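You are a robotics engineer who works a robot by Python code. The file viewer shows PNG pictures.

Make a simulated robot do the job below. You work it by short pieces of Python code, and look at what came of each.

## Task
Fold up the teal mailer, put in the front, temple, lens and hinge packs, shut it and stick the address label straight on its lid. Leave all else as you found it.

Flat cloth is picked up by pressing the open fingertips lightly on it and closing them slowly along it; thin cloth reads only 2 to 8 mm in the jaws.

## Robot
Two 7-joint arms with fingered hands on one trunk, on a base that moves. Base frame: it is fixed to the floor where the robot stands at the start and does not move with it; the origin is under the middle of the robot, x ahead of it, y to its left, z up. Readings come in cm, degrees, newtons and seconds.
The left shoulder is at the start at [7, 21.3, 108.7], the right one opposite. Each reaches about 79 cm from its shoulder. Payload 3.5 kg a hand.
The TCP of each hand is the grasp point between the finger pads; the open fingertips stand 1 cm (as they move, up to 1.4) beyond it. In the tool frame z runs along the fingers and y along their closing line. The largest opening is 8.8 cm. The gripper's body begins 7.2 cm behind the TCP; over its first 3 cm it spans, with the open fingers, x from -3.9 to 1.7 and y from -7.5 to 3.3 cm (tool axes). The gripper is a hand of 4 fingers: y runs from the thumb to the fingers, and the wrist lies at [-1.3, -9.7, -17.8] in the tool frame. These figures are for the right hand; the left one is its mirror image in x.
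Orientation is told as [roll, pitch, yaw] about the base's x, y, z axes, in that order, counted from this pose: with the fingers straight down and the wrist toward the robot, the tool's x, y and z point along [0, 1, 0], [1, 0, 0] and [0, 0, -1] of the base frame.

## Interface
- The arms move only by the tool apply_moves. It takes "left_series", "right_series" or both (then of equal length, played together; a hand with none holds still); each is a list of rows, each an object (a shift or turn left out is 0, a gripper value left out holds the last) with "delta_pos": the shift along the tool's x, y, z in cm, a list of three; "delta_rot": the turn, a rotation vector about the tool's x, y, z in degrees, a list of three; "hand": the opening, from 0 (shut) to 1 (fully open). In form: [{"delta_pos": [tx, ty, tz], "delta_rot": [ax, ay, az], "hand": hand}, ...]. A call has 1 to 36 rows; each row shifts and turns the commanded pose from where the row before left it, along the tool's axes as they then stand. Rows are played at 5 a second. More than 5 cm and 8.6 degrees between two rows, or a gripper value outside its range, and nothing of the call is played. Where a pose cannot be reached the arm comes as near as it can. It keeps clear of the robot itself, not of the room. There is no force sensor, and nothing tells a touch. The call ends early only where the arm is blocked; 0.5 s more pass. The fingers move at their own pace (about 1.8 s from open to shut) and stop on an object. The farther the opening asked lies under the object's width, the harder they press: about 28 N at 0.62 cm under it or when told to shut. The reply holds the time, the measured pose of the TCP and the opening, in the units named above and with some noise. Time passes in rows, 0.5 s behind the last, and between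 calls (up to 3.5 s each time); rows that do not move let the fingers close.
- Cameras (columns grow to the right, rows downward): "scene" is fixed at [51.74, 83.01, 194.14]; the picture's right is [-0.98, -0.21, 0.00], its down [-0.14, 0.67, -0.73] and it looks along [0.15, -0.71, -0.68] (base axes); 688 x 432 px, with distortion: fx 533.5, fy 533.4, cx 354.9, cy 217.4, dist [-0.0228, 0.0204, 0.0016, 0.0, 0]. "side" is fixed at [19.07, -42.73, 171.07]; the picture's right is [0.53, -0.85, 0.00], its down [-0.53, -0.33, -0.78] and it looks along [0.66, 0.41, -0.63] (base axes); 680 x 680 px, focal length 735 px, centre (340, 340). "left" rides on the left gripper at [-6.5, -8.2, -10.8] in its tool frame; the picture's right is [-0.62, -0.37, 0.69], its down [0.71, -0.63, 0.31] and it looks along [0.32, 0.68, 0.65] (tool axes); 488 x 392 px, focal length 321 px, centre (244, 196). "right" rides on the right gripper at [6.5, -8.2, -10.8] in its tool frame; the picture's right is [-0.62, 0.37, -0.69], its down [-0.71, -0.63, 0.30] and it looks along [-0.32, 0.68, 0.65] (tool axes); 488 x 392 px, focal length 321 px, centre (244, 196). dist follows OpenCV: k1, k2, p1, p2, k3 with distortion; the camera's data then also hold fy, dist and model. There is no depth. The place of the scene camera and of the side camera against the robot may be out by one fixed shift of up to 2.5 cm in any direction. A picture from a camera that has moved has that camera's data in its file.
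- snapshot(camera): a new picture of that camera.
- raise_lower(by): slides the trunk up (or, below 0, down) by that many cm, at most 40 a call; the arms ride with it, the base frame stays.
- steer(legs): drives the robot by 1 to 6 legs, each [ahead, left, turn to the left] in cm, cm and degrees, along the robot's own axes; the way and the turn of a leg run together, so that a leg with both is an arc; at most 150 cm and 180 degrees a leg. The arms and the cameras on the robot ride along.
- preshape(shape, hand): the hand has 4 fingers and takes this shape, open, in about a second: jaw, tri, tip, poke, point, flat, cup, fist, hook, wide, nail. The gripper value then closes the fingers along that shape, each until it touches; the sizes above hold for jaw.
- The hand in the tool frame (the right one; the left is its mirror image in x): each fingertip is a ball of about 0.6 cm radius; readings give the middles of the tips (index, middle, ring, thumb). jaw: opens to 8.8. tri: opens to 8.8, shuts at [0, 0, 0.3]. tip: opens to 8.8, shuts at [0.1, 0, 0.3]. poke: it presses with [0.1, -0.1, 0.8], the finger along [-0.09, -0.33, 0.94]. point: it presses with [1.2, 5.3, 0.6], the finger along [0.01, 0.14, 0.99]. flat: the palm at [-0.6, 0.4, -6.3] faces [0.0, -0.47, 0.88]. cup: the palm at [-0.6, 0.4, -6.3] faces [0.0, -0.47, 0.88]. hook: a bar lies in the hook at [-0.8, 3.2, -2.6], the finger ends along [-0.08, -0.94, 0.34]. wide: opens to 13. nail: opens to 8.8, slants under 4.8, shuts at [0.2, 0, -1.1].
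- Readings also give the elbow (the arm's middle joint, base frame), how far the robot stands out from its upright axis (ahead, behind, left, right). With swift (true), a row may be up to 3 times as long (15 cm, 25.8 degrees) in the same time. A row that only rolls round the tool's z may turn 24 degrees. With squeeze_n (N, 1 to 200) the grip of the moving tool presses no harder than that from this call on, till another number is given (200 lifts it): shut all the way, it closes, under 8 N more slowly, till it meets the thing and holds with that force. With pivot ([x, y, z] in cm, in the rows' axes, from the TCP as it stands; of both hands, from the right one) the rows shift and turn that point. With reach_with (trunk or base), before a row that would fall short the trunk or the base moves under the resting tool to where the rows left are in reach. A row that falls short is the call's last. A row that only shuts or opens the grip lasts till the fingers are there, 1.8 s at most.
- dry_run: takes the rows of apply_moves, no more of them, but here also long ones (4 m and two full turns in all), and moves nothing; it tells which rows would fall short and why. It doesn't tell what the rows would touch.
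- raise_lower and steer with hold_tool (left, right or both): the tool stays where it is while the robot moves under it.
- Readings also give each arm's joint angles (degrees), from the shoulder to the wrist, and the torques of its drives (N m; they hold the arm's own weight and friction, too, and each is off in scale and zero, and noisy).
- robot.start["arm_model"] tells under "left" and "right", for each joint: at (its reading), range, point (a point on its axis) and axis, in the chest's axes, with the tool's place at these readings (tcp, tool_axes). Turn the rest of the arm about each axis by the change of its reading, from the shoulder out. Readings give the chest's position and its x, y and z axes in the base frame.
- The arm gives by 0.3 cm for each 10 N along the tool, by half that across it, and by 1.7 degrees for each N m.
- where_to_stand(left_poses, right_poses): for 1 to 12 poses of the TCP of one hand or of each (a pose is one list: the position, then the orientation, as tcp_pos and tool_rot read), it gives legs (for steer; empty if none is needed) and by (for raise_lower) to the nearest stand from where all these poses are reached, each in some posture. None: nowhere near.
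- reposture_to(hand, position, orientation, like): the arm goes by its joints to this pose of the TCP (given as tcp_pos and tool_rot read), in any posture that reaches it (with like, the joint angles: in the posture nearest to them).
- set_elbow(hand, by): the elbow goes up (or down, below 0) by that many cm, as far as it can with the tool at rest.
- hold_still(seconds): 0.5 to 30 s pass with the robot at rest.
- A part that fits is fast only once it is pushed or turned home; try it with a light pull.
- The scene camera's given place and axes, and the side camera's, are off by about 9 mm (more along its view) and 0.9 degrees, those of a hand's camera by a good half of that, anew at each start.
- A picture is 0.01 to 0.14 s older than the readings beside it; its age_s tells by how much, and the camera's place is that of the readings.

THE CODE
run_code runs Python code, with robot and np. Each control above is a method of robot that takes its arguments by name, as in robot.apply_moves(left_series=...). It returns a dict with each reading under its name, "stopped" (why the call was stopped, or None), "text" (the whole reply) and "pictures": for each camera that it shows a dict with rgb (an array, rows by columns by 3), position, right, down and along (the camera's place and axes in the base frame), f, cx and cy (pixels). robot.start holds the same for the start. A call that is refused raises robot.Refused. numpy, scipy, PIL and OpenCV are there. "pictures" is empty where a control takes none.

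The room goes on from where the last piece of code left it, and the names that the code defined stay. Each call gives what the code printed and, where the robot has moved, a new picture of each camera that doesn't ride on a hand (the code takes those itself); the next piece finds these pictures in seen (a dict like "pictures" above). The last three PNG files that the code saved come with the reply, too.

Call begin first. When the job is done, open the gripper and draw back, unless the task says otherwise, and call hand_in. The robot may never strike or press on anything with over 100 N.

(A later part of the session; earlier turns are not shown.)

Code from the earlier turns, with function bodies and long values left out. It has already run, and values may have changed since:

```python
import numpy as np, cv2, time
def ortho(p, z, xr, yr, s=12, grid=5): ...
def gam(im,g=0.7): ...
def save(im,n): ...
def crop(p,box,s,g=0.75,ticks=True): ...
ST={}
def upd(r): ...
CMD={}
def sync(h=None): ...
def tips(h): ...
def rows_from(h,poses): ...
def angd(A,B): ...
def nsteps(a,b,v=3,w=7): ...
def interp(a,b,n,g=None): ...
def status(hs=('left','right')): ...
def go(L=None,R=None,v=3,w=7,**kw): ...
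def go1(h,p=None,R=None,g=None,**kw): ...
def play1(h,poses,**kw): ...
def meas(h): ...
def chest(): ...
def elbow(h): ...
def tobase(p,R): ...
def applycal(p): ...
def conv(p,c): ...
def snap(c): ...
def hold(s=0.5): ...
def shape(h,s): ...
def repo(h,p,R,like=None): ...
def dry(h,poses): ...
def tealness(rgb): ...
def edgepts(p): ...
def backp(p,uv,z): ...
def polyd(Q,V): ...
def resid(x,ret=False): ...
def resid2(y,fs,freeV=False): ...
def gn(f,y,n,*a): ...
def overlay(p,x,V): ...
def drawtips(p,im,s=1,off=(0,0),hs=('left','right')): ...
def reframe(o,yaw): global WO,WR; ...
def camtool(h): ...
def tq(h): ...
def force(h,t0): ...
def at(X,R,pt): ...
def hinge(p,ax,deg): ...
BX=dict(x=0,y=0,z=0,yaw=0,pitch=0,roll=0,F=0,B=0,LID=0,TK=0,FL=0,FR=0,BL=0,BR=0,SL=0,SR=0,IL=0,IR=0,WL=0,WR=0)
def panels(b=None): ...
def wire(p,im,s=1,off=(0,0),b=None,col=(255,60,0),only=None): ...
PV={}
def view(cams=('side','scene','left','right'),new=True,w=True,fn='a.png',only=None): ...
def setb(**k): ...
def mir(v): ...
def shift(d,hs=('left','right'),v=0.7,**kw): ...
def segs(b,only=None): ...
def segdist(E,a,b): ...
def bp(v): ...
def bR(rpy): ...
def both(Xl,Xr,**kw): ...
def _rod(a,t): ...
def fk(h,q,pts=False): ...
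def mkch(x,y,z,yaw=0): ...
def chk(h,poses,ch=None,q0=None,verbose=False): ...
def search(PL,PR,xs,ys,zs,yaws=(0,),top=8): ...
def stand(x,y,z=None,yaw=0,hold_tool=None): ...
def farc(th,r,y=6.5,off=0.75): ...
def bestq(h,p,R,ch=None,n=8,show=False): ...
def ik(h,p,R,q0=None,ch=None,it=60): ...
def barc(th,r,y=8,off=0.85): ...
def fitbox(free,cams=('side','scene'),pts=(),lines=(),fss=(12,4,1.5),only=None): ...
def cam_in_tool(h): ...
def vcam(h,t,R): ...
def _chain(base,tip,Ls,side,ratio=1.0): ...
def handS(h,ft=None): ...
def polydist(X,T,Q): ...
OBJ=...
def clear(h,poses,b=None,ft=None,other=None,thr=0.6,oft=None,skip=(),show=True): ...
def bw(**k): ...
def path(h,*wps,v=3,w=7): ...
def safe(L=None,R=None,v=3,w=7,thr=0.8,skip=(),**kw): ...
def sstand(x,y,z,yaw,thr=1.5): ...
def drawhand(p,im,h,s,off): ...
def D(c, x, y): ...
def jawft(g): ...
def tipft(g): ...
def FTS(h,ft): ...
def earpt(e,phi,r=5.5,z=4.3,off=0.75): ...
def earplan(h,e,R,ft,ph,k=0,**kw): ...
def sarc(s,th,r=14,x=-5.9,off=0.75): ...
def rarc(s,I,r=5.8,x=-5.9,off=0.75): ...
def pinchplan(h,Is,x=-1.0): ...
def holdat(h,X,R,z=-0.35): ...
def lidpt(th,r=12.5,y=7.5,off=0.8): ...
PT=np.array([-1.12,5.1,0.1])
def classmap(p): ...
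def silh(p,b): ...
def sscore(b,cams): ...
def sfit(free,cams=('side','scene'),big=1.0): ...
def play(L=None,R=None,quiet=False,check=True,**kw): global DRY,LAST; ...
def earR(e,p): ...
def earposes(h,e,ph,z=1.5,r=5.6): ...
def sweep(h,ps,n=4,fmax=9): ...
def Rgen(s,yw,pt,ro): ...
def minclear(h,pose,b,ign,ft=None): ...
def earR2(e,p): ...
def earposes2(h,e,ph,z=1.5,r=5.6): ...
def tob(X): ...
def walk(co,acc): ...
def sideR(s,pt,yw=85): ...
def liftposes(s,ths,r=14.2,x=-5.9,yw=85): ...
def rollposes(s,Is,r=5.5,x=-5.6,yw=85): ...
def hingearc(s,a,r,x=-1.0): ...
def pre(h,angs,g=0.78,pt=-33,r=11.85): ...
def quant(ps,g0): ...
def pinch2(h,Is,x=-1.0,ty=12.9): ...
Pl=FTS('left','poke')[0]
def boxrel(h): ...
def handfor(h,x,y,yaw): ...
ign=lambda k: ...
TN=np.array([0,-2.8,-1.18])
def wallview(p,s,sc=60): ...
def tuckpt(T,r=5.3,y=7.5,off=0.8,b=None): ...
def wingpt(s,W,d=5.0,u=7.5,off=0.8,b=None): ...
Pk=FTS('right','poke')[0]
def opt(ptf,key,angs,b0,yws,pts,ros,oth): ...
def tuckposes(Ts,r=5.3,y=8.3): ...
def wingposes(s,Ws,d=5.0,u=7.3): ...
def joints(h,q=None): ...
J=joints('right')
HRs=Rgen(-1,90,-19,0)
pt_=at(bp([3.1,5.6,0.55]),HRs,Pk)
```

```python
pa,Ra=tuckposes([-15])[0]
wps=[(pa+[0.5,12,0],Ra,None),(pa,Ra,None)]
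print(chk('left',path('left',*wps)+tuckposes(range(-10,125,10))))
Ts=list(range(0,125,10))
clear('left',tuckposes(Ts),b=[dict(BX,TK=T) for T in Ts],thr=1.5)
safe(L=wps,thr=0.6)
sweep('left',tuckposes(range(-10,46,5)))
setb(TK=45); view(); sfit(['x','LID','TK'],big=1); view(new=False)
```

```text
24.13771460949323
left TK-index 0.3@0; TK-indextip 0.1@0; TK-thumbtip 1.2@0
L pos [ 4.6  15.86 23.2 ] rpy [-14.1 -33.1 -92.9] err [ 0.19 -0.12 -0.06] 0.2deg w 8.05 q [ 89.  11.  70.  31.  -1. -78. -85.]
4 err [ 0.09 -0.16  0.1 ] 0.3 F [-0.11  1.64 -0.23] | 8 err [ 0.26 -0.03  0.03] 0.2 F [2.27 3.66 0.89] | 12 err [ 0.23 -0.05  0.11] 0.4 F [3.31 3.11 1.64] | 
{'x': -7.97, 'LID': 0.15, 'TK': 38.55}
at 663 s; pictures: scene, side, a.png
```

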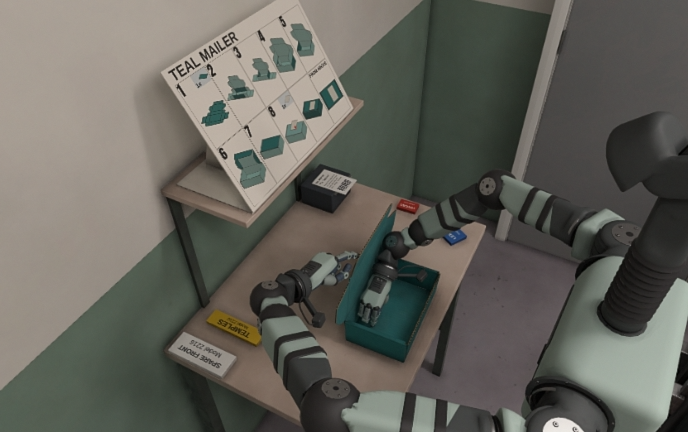

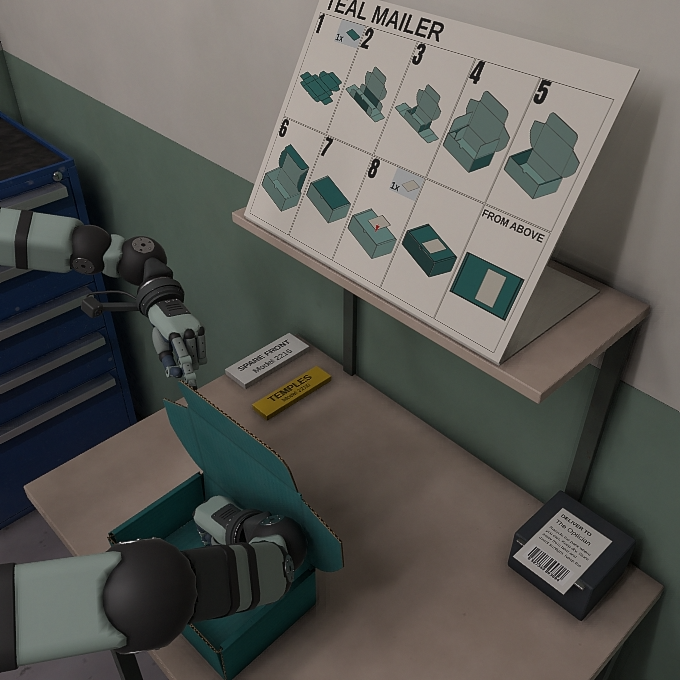

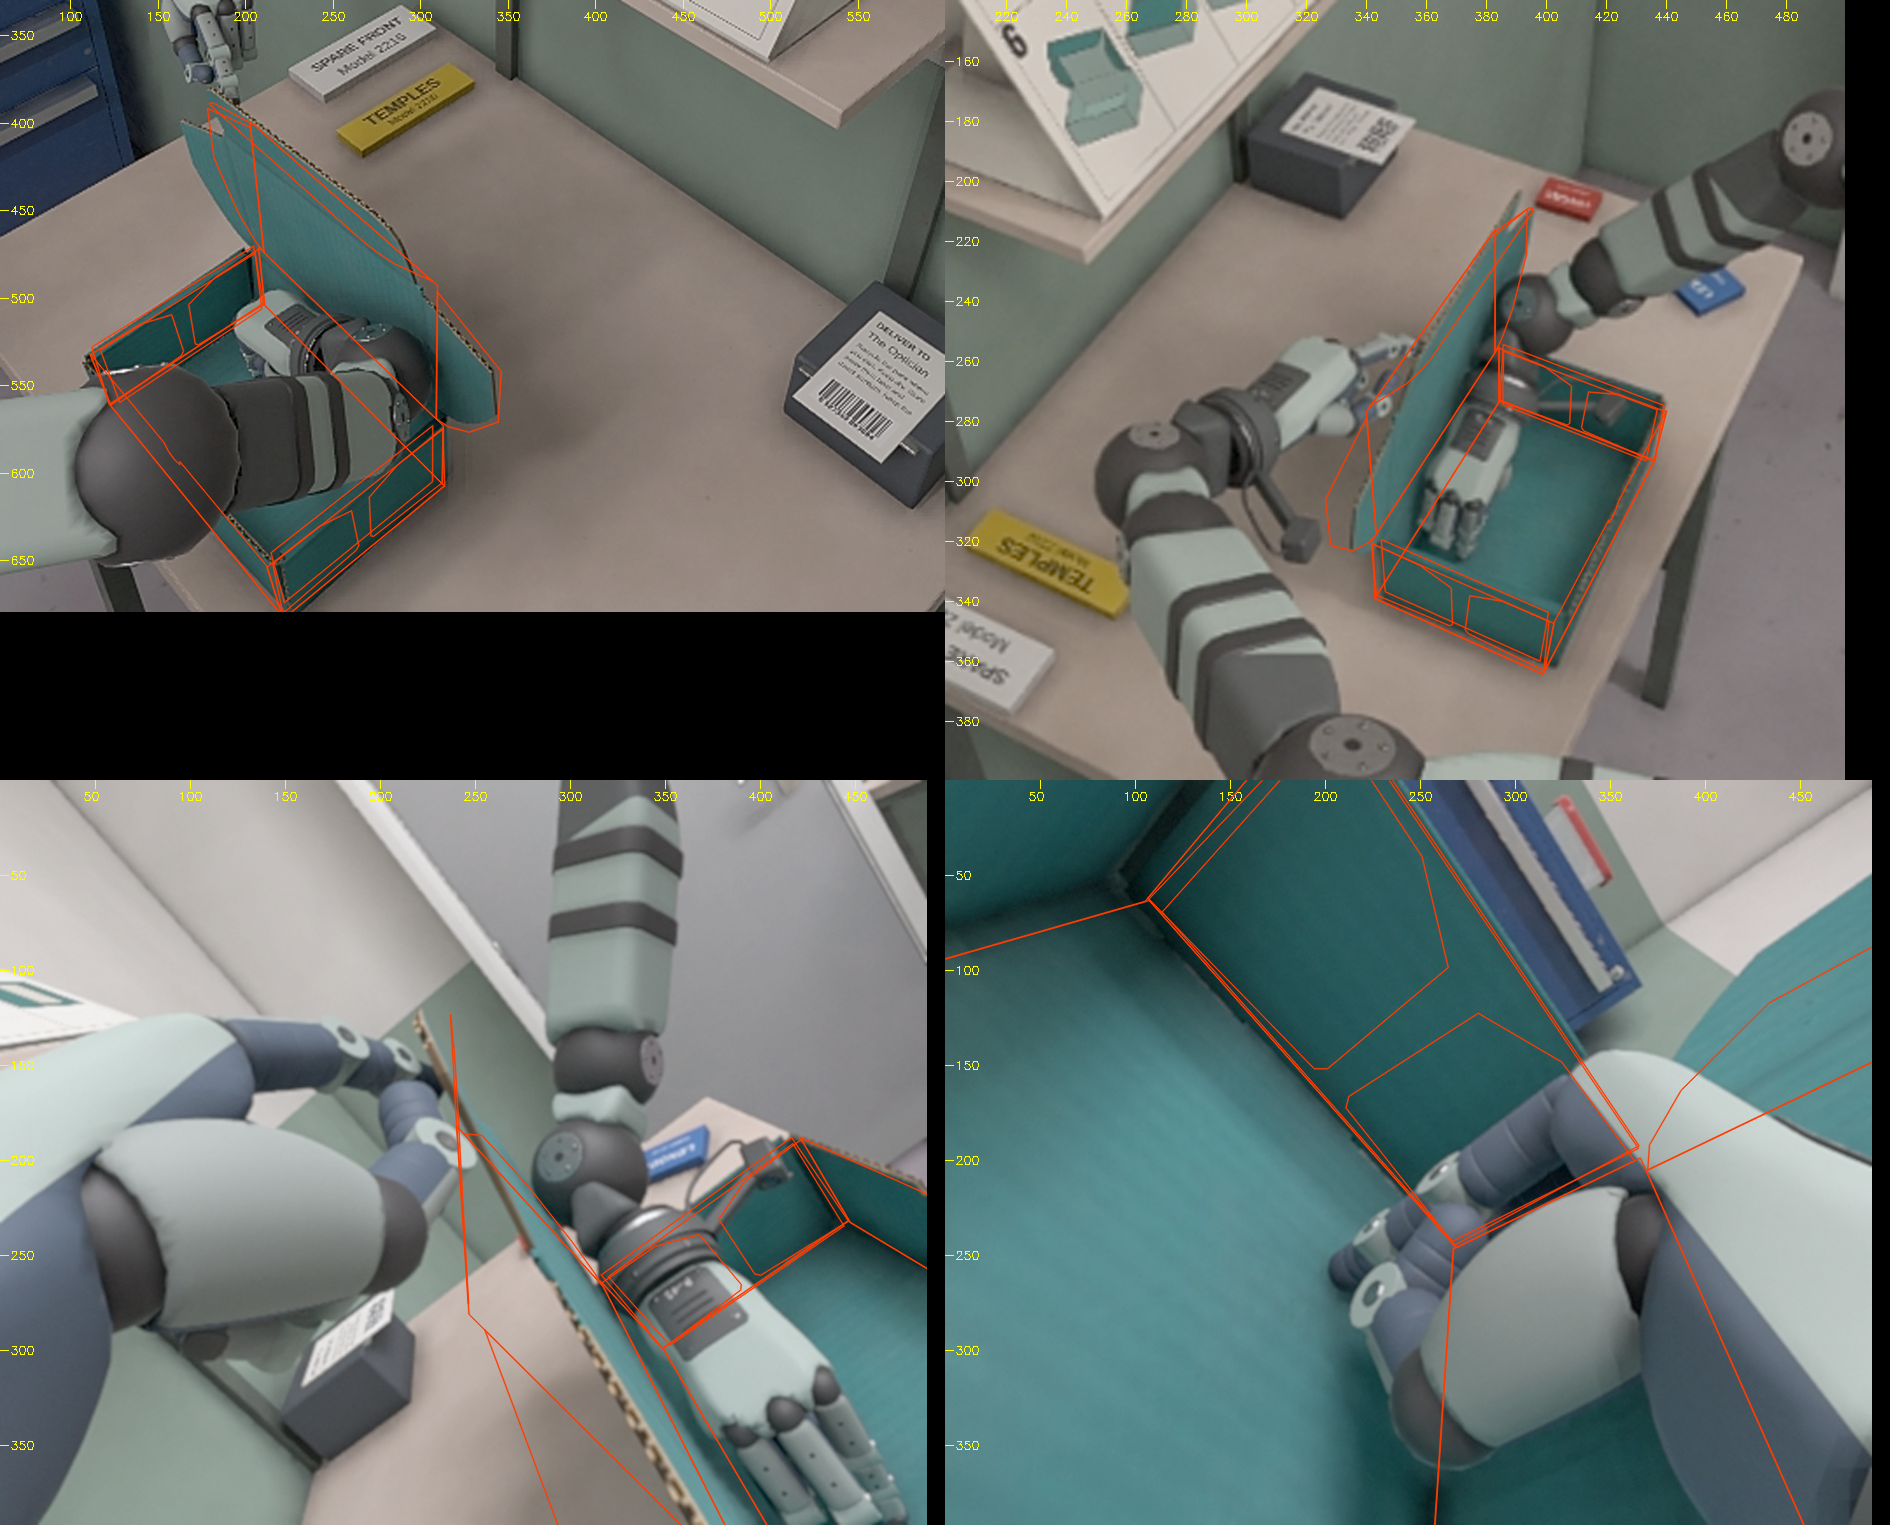

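```python
setb(x=-8.2,y=3.6,yaw=4,LID=5,TK=15); sfit(['x','y','yaw','B','LID','TK'],big=1); view(new=False)
status(); print(tob(tips('left')[0]),tob(tips('right')[0]))
```

```text
{'x': -8.14, 'y': 3.48, 'yaw': 2.75, 'B': 87.9, 'LID': 5.0, 'TK': 12.5}
L pos [-0.85 16.04 23.29] rpy [-14.5 -32.9 -90.9] err [ 0.23 -0.05  0.11] 0.4deg w 0.0 q [ 95.  27.  67.  67.  -1. -58. -84.]
R pos [-4.96  8.99  0.74] rpy [ -0.5 -19.8  89.6] err [ 0.34 -0.02  1.06] 0.9deg w 0.02 q [  85.   25.   37.   65.  -22.  -45. -102.]
[ 6.48  7.9  26.61] [3.19 5.28 0.46]
at 663 s; pictures: a.png
```

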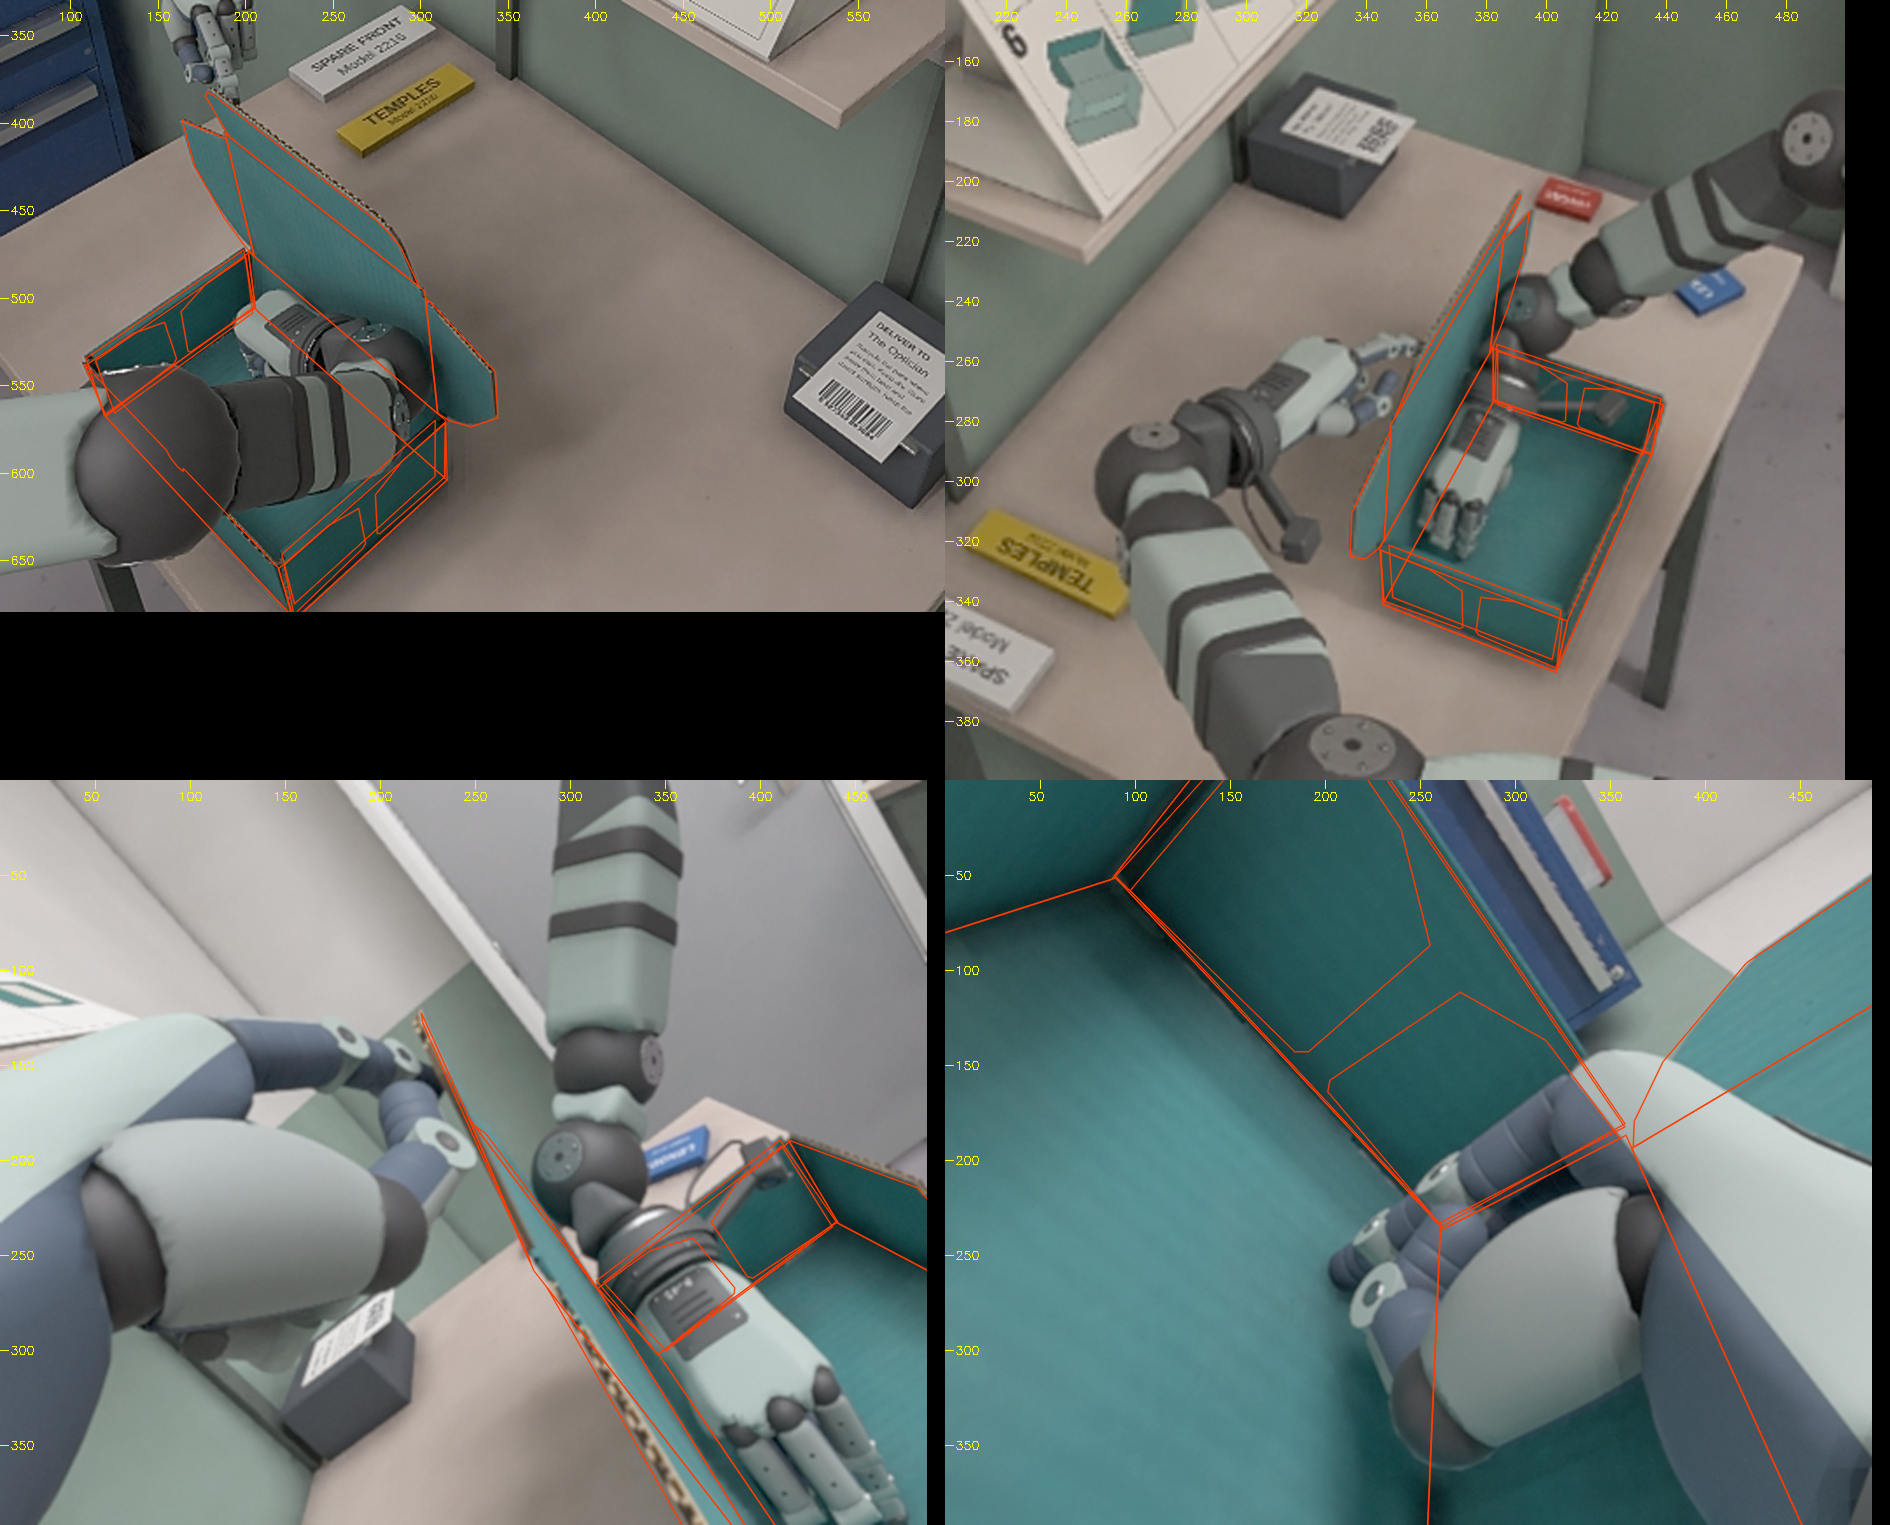

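```python
pc,Rc=CMD['left']
go1('left',pc+[5,0,0.5],Rc,v=0.8,quiet=True); go1('left',pc+[5,9,3],Rc,v=2)
view(); setb(TK=0,LID=0); sfit(['x','y','yaw','B','LID','TK'],big=0.5)
def opt2(h,ptf,key,angs,b0,cands,ft,tp,oth,oft,ign=('indextip',),top=4):
    for A in angs:
        b=dict(b0); b[key]=max(A,0); out=[]
        for rpy in cands:
            Rq=bR(rpy); ps=(at(ptf(A),Rq,tp),Rq)
            res=clear(h,[ps],b,ft=ft,other=oth,oft=oft,thr=3,show=False)
            v=[(x[0]+(0.9 if k[0]==key and k[1]+'tip' in ign else 0),k) for k,x in res.items() if not(k[0]==key and k[1] in ign)]+[(3,None)]
            m=min(v,key=lambda t:t[0]); out.append((round(float(m[0]),1),rpy,m[1]))
        out.sort(key=lambda t:-t[0]); print(key,A,out[:top])
ftj=FTS('left',jawft(0.9))
opt2('left',lambda T:tuckpt(T,r=5.4,y=-3),'TK',(0,30,60,90,120),BX,[(0,pt,yw) for pt in(20,5,-10,-25) for yw in(0,-15,-30)],ftj,ftj[1],CMD['right'],FTS('right','poke'),ign=('indextip','middletip','ringtip'))
view(new=False)
```

```text
L pos [ 3.98 25.04 26.53] rpy [-14.2 -32.8 -91. ] err [ 0.07 -0.05  0.35] 0.2deg w 0.0 q [ 95.  28.  67.  47.  -4. -78. -82.]
{'x': -8.05, 'y': 4.04, 'yaw': 2.35, 'B': 87.75, 'LID': -1.1, 'TK': 0.9}
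TK 0 [(1.6, (0, 20, 0), ('TK', 'index')), (1.3, (0, 20, -15), ('TK', 'index')), (1.3, (0, 5, 0), ('TK', 'index')), (1.0, (0, -10, 0), ('TK', 'index'))]
TK 30 [(2.1, (0, 20, 0), ('TK', 'index')), (1.9, (0, 5, 0), ('TK', 'index')), (1.8, (0, 20, -15), ('TK', 'index')), (1.6, (0, 5, -15), ('TK', 'index'))]
TK 60 [(2.3, (0, 20, 0), ('TK', 'index')), (2.3, (0, 5, 0), ('TK', 'index')), (2.1, (0, 20, -15), ('TK', 'index')), (2.1, (0, -10, 0), ('TK', 'index'))]
TK 90 [(2.3, (0, -10, 0), ('TK', 'index')), (2.3, (0, -10, -15), ('TK', 'index')), (2.3, (0, -25, 0), ('TK', 'index')), (2.2, (0, -10, -30), ('TK', 'index'))]
TK 120 [(2.1, (0, -25, 0), ('TK', 'middle')), (2.1, (0, -25, -15), ('TK', 'middle')), (2.1, (0, -25, -30), ('TK', 'middle')), (1.9, (0, -10, -15), ('TK', 'middle'))]
at 668 s; pictures: scene, side, a.png
```

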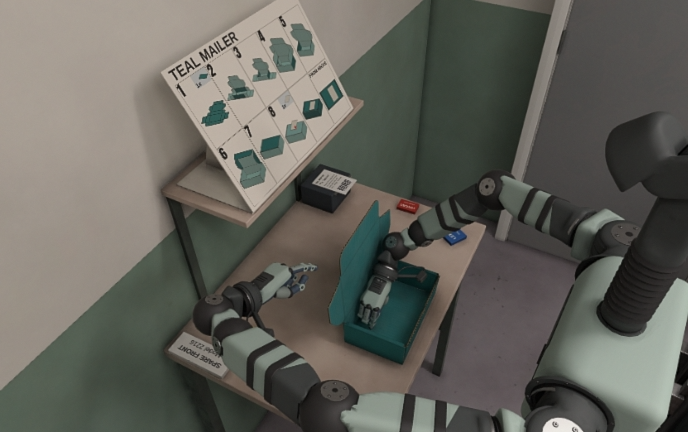

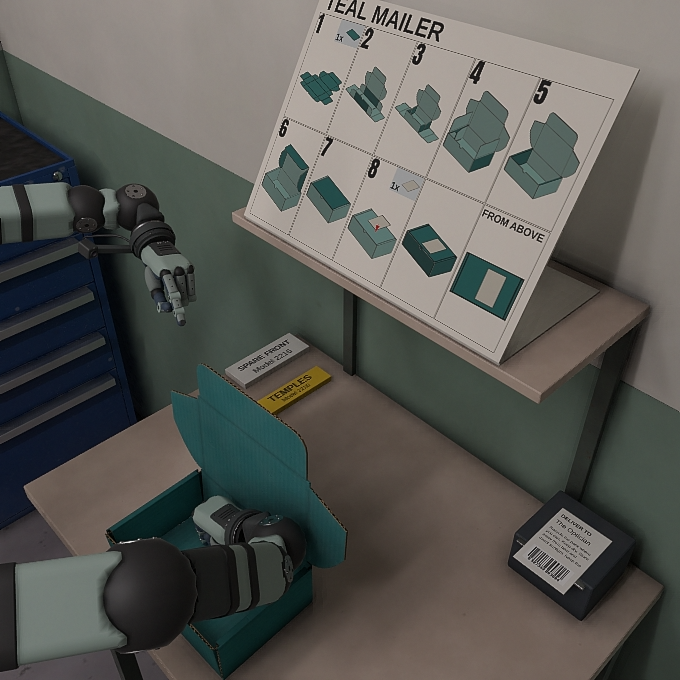

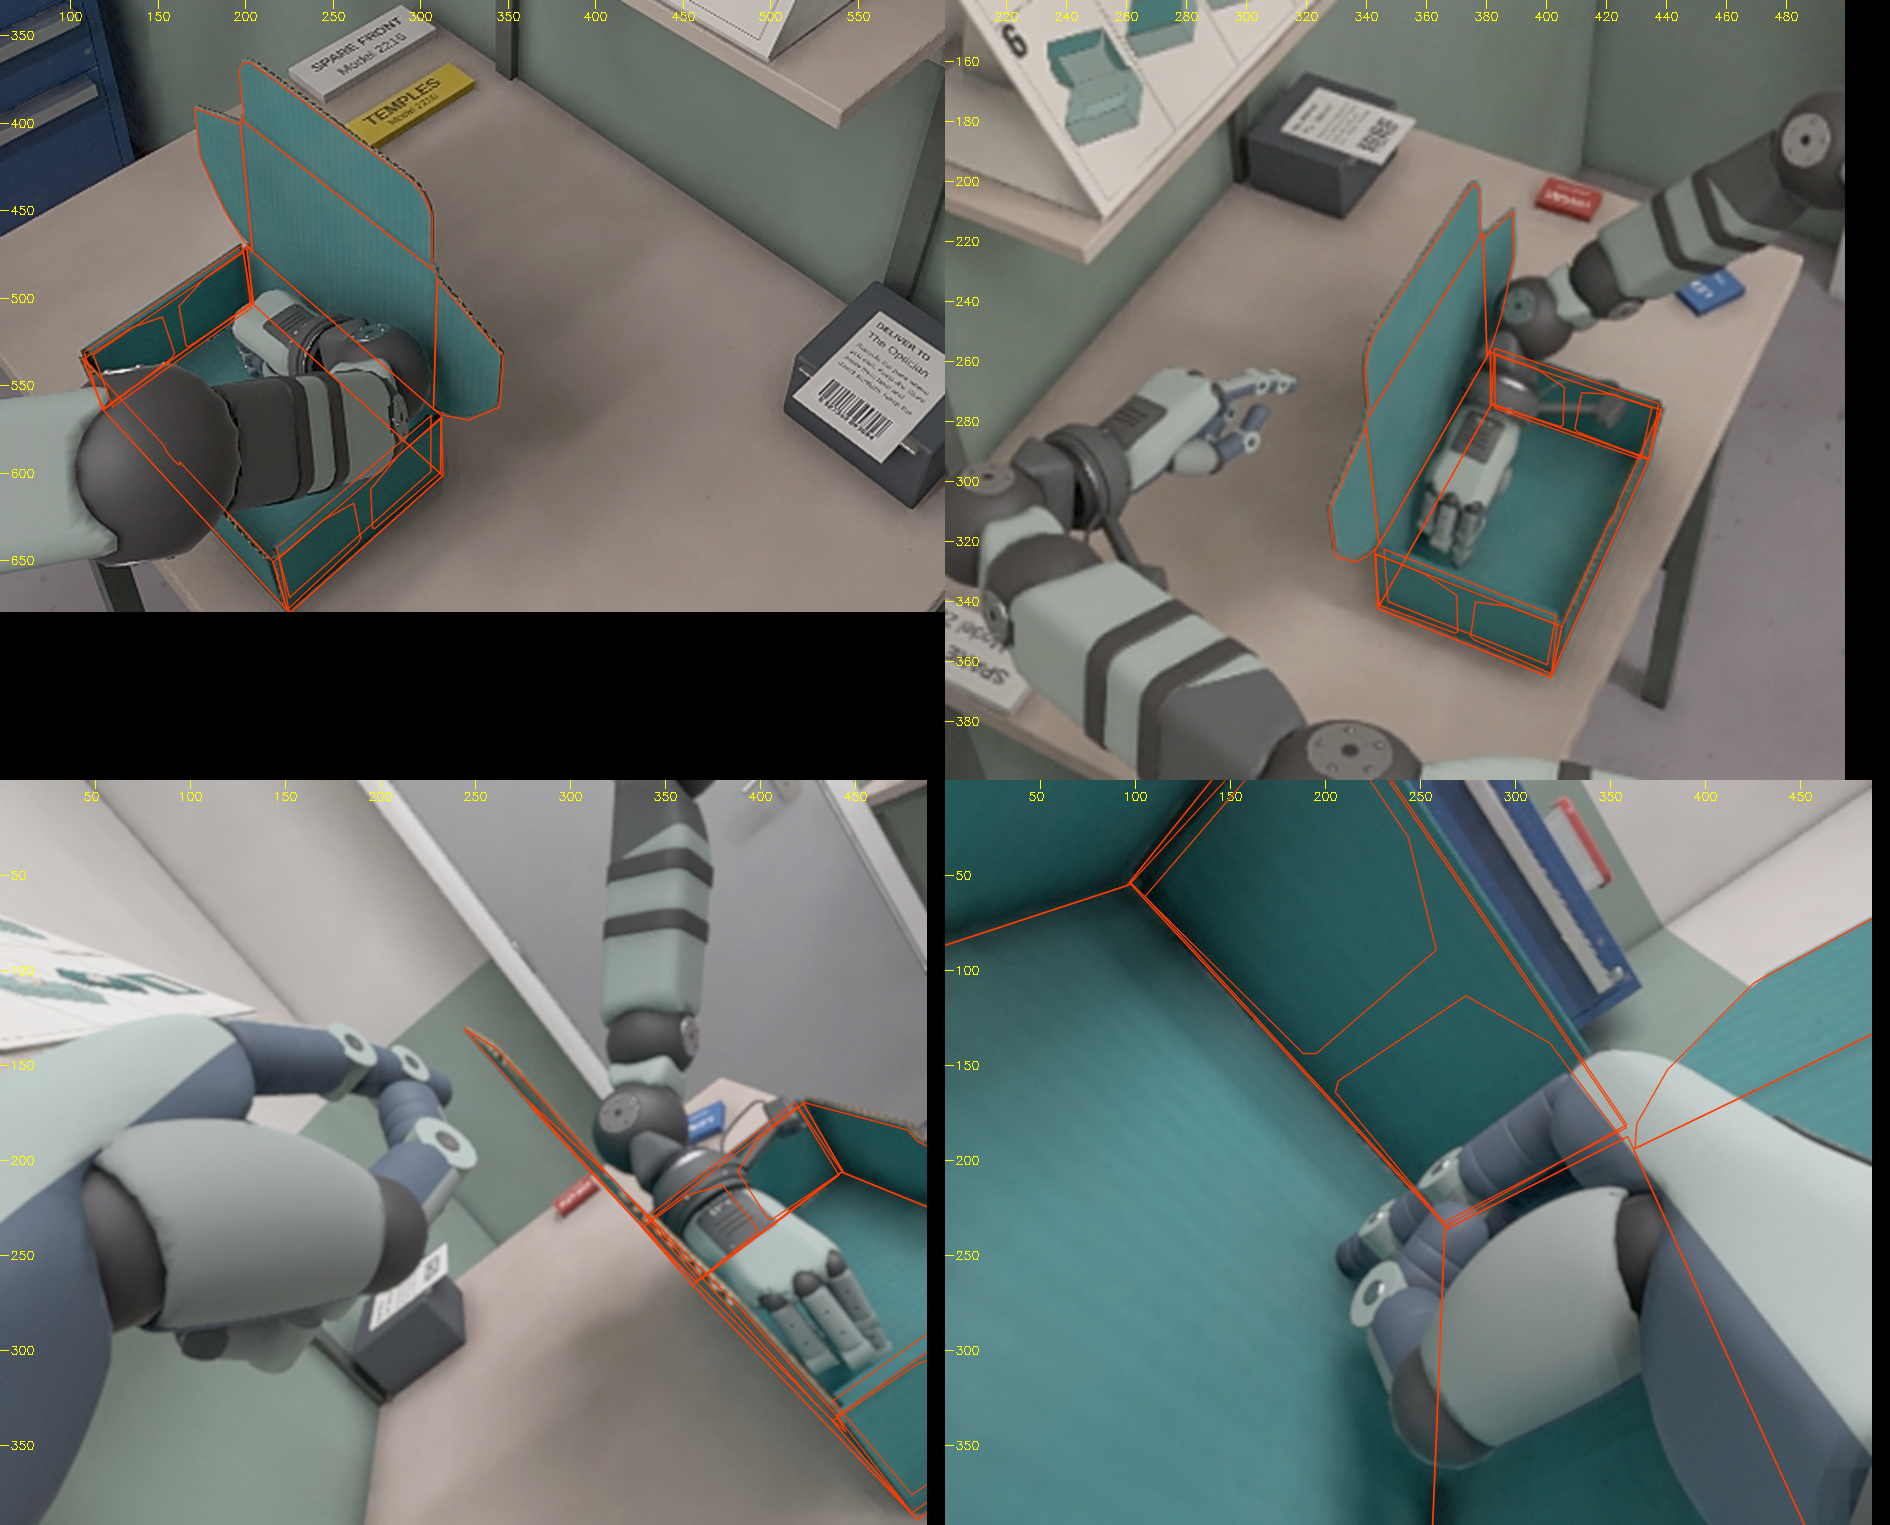

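```python
import inspect
print(BX)
print(OBJ)
print(PT,Pk,Pl,TN)
status()
```

```text
{'x': -8.05, 'y': 4.04, 'z': -0.05, 'yaw': 2.35, 'pitch': 0, 'roll': 0, 'F': 87, 'B': 87.75, 'LID': -1.1, 'TK': 0.9, 'FL': 90, 'FR': 90, 'BL': 90, 'BR': 90, 'SL': 90, 'SR': 90, 'IL': 180, 'IR': 180, 'WL': 0, 'WR': 0}
{'table': ([-19.8, -38.5, -3], [36.3, 38, -0.3]), 'shelf': ([17, -27, 37], [37, 27, 80]), 'disp': ([23.5, -34, -0.3], [36, -22, 9]), 'temples': ([17, 22.3, -0.3], [32.5, 26.7, 1.3]), 'front': ([19.3, 31.5, -0.3], [35.3, 37.7, 1.6]), 'lens': ([-15.5, -35.5, -0.3], [-7.5, -26.3, 1.2]), 'hinge': ([1.5, -37.5, -0.3], [7.5, -33, 1.2]), 'wall': ([38, -100, -90], [60, 100, 150])}
[-1.12  5.1   0.1 ] [0.2  0.15 0.26] [-0.2   0.15  0.26] [ 0.   -2.8  -1.18]
L pos [ 3.98 25.04 26.53] rpy [-14.2 -32.8 -91. ] err [ 0.07 -0.05  0.35] 0.2deg w 0.0 q [ 95.  28.  67.  47.  -4. -78. -82.]
R pos [-5.    9.19  0.58] rpy [ -0.5 -19.9  89.7] err [0.3  0.18 0.9 ] 1.0deg w 0.02 q [  85.   25.   37.   65.  -22.  -45. -102.]
at 668 s; pictures: none, as the robot has not moved
```

```python
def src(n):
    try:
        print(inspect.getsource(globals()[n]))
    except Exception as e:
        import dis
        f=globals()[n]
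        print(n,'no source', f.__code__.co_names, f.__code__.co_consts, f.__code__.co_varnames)
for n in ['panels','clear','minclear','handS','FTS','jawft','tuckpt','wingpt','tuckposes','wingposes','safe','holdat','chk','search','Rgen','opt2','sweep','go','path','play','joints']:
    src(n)
view()
```

```text
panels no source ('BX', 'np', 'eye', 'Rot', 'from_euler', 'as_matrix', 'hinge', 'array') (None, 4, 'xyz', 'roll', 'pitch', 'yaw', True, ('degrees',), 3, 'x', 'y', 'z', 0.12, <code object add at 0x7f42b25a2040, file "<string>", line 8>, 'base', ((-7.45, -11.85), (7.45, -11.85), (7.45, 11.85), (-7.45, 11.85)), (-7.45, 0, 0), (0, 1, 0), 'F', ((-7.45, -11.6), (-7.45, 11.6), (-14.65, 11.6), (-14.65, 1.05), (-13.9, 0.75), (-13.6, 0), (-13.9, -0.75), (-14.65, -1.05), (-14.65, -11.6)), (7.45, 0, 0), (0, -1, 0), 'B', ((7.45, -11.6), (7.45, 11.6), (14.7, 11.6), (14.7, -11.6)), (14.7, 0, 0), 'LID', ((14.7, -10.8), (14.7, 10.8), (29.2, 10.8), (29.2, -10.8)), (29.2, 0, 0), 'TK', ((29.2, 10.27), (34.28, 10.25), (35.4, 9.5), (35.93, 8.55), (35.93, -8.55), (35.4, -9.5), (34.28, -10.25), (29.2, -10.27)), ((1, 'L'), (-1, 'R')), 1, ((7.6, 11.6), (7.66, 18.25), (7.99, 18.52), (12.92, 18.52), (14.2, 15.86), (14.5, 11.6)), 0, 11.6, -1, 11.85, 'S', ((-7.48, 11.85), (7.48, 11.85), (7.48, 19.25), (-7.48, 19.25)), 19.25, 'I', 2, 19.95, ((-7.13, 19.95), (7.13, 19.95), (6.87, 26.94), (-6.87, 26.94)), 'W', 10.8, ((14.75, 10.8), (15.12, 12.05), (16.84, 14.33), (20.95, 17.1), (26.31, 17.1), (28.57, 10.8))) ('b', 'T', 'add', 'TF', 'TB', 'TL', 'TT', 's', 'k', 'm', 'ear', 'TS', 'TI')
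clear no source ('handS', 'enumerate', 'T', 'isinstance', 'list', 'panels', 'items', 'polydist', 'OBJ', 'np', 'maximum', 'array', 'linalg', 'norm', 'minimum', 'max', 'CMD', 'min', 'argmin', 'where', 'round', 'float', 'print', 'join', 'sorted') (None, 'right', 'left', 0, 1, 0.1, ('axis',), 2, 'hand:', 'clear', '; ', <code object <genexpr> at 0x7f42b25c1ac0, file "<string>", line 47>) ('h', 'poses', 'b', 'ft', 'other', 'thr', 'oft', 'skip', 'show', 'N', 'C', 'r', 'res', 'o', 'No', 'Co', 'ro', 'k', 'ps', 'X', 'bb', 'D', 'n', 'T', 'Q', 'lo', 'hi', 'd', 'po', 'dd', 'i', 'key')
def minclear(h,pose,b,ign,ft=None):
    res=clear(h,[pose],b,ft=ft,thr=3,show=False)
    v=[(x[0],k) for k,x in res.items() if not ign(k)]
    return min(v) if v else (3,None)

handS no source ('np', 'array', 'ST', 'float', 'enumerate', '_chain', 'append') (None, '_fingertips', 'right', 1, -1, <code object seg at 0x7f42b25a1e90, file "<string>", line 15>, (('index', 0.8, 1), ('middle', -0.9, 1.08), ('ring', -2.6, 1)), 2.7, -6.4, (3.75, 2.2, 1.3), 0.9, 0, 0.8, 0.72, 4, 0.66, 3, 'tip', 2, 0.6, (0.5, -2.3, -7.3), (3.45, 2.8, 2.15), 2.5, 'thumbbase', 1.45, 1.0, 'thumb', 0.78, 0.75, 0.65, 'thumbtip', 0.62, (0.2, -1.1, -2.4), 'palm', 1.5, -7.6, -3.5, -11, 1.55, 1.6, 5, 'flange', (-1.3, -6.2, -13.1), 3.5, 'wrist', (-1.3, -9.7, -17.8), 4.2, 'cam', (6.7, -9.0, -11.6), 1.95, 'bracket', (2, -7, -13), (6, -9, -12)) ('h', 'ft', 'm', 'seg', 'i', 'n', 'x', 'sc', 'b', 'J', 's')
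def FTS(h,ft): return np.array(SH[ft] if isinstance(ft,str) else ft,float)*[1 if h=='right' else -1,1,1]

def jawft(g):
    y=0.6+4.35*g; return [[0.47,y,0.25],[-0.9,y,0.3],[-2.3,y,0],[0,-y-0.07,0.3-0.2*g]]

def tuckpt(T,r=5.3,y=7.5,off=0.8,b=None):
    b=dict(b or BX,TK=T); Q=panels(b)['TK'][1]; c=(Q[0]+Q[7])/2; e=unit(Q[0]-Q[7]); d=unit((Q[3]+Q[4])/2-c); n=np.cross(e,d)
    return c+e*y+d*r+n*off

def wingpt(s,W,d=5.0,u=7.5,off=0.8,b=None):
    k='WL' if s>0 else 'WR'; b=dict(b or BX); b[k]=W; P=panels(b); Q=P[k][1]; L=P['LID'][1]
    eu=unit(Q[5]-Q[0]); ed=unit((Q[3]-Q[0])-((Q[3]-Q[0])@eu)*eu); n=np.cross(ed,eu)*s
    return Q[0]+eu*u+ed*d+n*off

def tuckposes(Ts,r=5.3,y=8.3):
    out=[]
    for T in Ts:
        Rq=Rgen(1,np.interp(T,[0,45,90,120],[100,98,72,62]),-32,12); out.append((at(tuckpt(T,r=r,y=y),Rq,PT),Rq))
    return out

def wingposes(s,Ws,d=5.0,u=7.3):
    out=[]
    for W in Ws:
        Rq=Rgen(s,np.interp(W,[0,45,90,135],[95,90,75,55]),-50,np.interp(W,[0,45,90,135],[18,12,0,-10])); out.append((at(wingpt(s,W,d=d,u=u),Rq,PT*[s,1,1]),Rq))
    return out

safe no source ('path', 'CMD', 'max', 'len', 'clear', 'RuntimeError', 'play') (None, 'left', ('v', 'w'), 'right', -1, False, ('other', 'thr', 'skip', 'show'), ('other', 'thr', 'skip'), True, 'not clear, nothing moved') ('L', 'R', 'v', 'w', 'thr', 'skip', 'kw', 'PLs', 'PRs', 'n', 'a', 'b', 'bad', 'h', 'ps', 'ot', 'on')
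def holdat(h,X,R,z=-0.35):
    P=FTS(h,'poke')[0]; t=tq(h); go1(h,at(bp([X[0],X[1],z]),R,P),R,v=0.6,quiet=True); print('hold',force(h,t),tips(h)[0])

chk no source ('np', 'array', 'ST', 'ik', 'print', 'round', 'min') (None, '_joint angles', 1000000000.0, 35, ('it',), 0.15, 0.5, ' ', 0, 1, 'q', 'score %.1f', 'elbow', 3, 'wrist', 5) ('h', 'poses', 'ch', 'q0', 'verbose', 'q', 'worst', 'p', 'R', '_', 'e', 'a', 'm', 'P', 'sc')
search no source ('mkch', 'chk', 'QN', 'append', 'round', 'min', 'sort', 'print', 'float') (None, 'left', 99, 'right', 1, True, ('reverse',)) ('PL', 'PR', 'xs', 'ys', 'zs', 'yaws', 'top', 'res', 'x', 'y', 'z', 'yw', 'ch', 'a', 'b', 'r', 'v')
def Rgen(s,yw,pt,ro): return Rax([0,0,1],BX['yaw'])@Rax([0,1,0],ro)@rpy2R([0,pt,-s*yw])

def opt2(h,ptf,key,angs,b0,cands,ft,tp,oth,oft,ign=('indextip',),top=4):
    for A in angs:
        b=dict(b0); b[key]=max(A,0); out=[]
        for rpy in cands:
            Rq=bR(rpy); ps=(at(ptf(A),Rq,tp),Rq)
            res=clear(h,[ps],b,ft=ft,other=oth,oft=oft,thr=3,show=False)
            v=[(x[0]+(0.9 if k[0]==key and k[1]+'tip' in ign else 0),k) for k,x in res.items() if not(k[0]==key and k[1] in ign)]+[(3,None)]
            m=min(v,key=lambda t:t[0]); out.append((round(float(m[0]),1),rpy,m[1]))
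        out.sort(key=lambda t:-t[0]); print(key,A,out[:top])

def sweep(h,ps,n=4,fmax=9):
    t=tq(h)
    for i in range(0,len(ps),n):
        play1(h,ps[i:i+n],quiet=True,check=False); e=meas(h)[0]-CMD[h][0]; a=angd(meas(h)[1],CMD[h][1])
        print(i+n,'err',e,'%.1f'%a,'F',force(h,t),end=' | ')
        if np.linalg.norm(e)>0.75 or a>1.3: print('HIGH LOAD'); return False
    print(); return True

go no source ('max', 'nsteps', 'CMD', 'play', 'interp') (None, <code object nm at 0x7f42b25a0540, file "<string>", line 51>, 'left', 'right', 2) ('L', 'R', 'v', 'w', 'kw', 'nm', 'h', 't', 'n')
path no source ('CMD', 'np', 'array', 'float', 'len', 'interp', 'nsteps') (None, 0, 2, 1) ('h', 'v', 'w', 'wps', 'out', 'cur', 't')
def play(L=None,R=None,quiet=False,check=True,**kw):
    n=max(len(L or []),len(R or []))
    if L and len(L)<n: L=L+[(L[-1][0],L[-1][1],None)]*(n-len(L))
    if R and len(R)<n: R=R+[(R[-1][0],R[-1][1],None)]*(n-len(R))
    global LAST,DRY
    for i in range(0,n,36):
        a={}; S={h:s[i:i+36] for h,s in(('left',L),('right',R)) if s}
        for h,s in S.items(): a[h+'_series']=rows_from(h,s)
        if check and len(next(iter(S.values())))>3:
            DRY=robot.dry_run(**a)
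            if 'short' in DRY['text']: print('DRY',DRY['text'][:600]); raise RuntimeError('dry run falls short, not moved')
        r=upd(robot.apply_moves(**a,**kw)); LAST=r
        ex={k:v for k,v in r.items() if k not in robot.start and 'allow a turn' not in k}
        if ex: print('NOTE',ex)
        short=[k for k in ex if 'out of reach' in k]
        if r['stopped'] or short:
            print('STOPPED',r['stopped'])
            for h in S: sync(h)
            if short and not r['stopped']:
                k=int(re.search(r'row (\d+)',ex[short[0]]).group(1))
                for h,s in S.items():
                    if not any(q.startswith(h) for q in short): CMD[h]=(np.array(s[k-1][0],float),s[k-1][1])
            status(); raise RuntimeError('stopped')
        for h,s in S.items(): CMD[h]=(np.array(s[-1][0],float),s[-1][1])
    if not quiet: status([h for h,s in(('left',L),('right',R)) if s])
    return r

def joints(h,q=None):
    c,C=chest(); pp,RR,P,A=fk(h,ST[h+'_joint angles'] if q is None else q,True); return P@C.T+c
at 668 s; pictures: a.png
```

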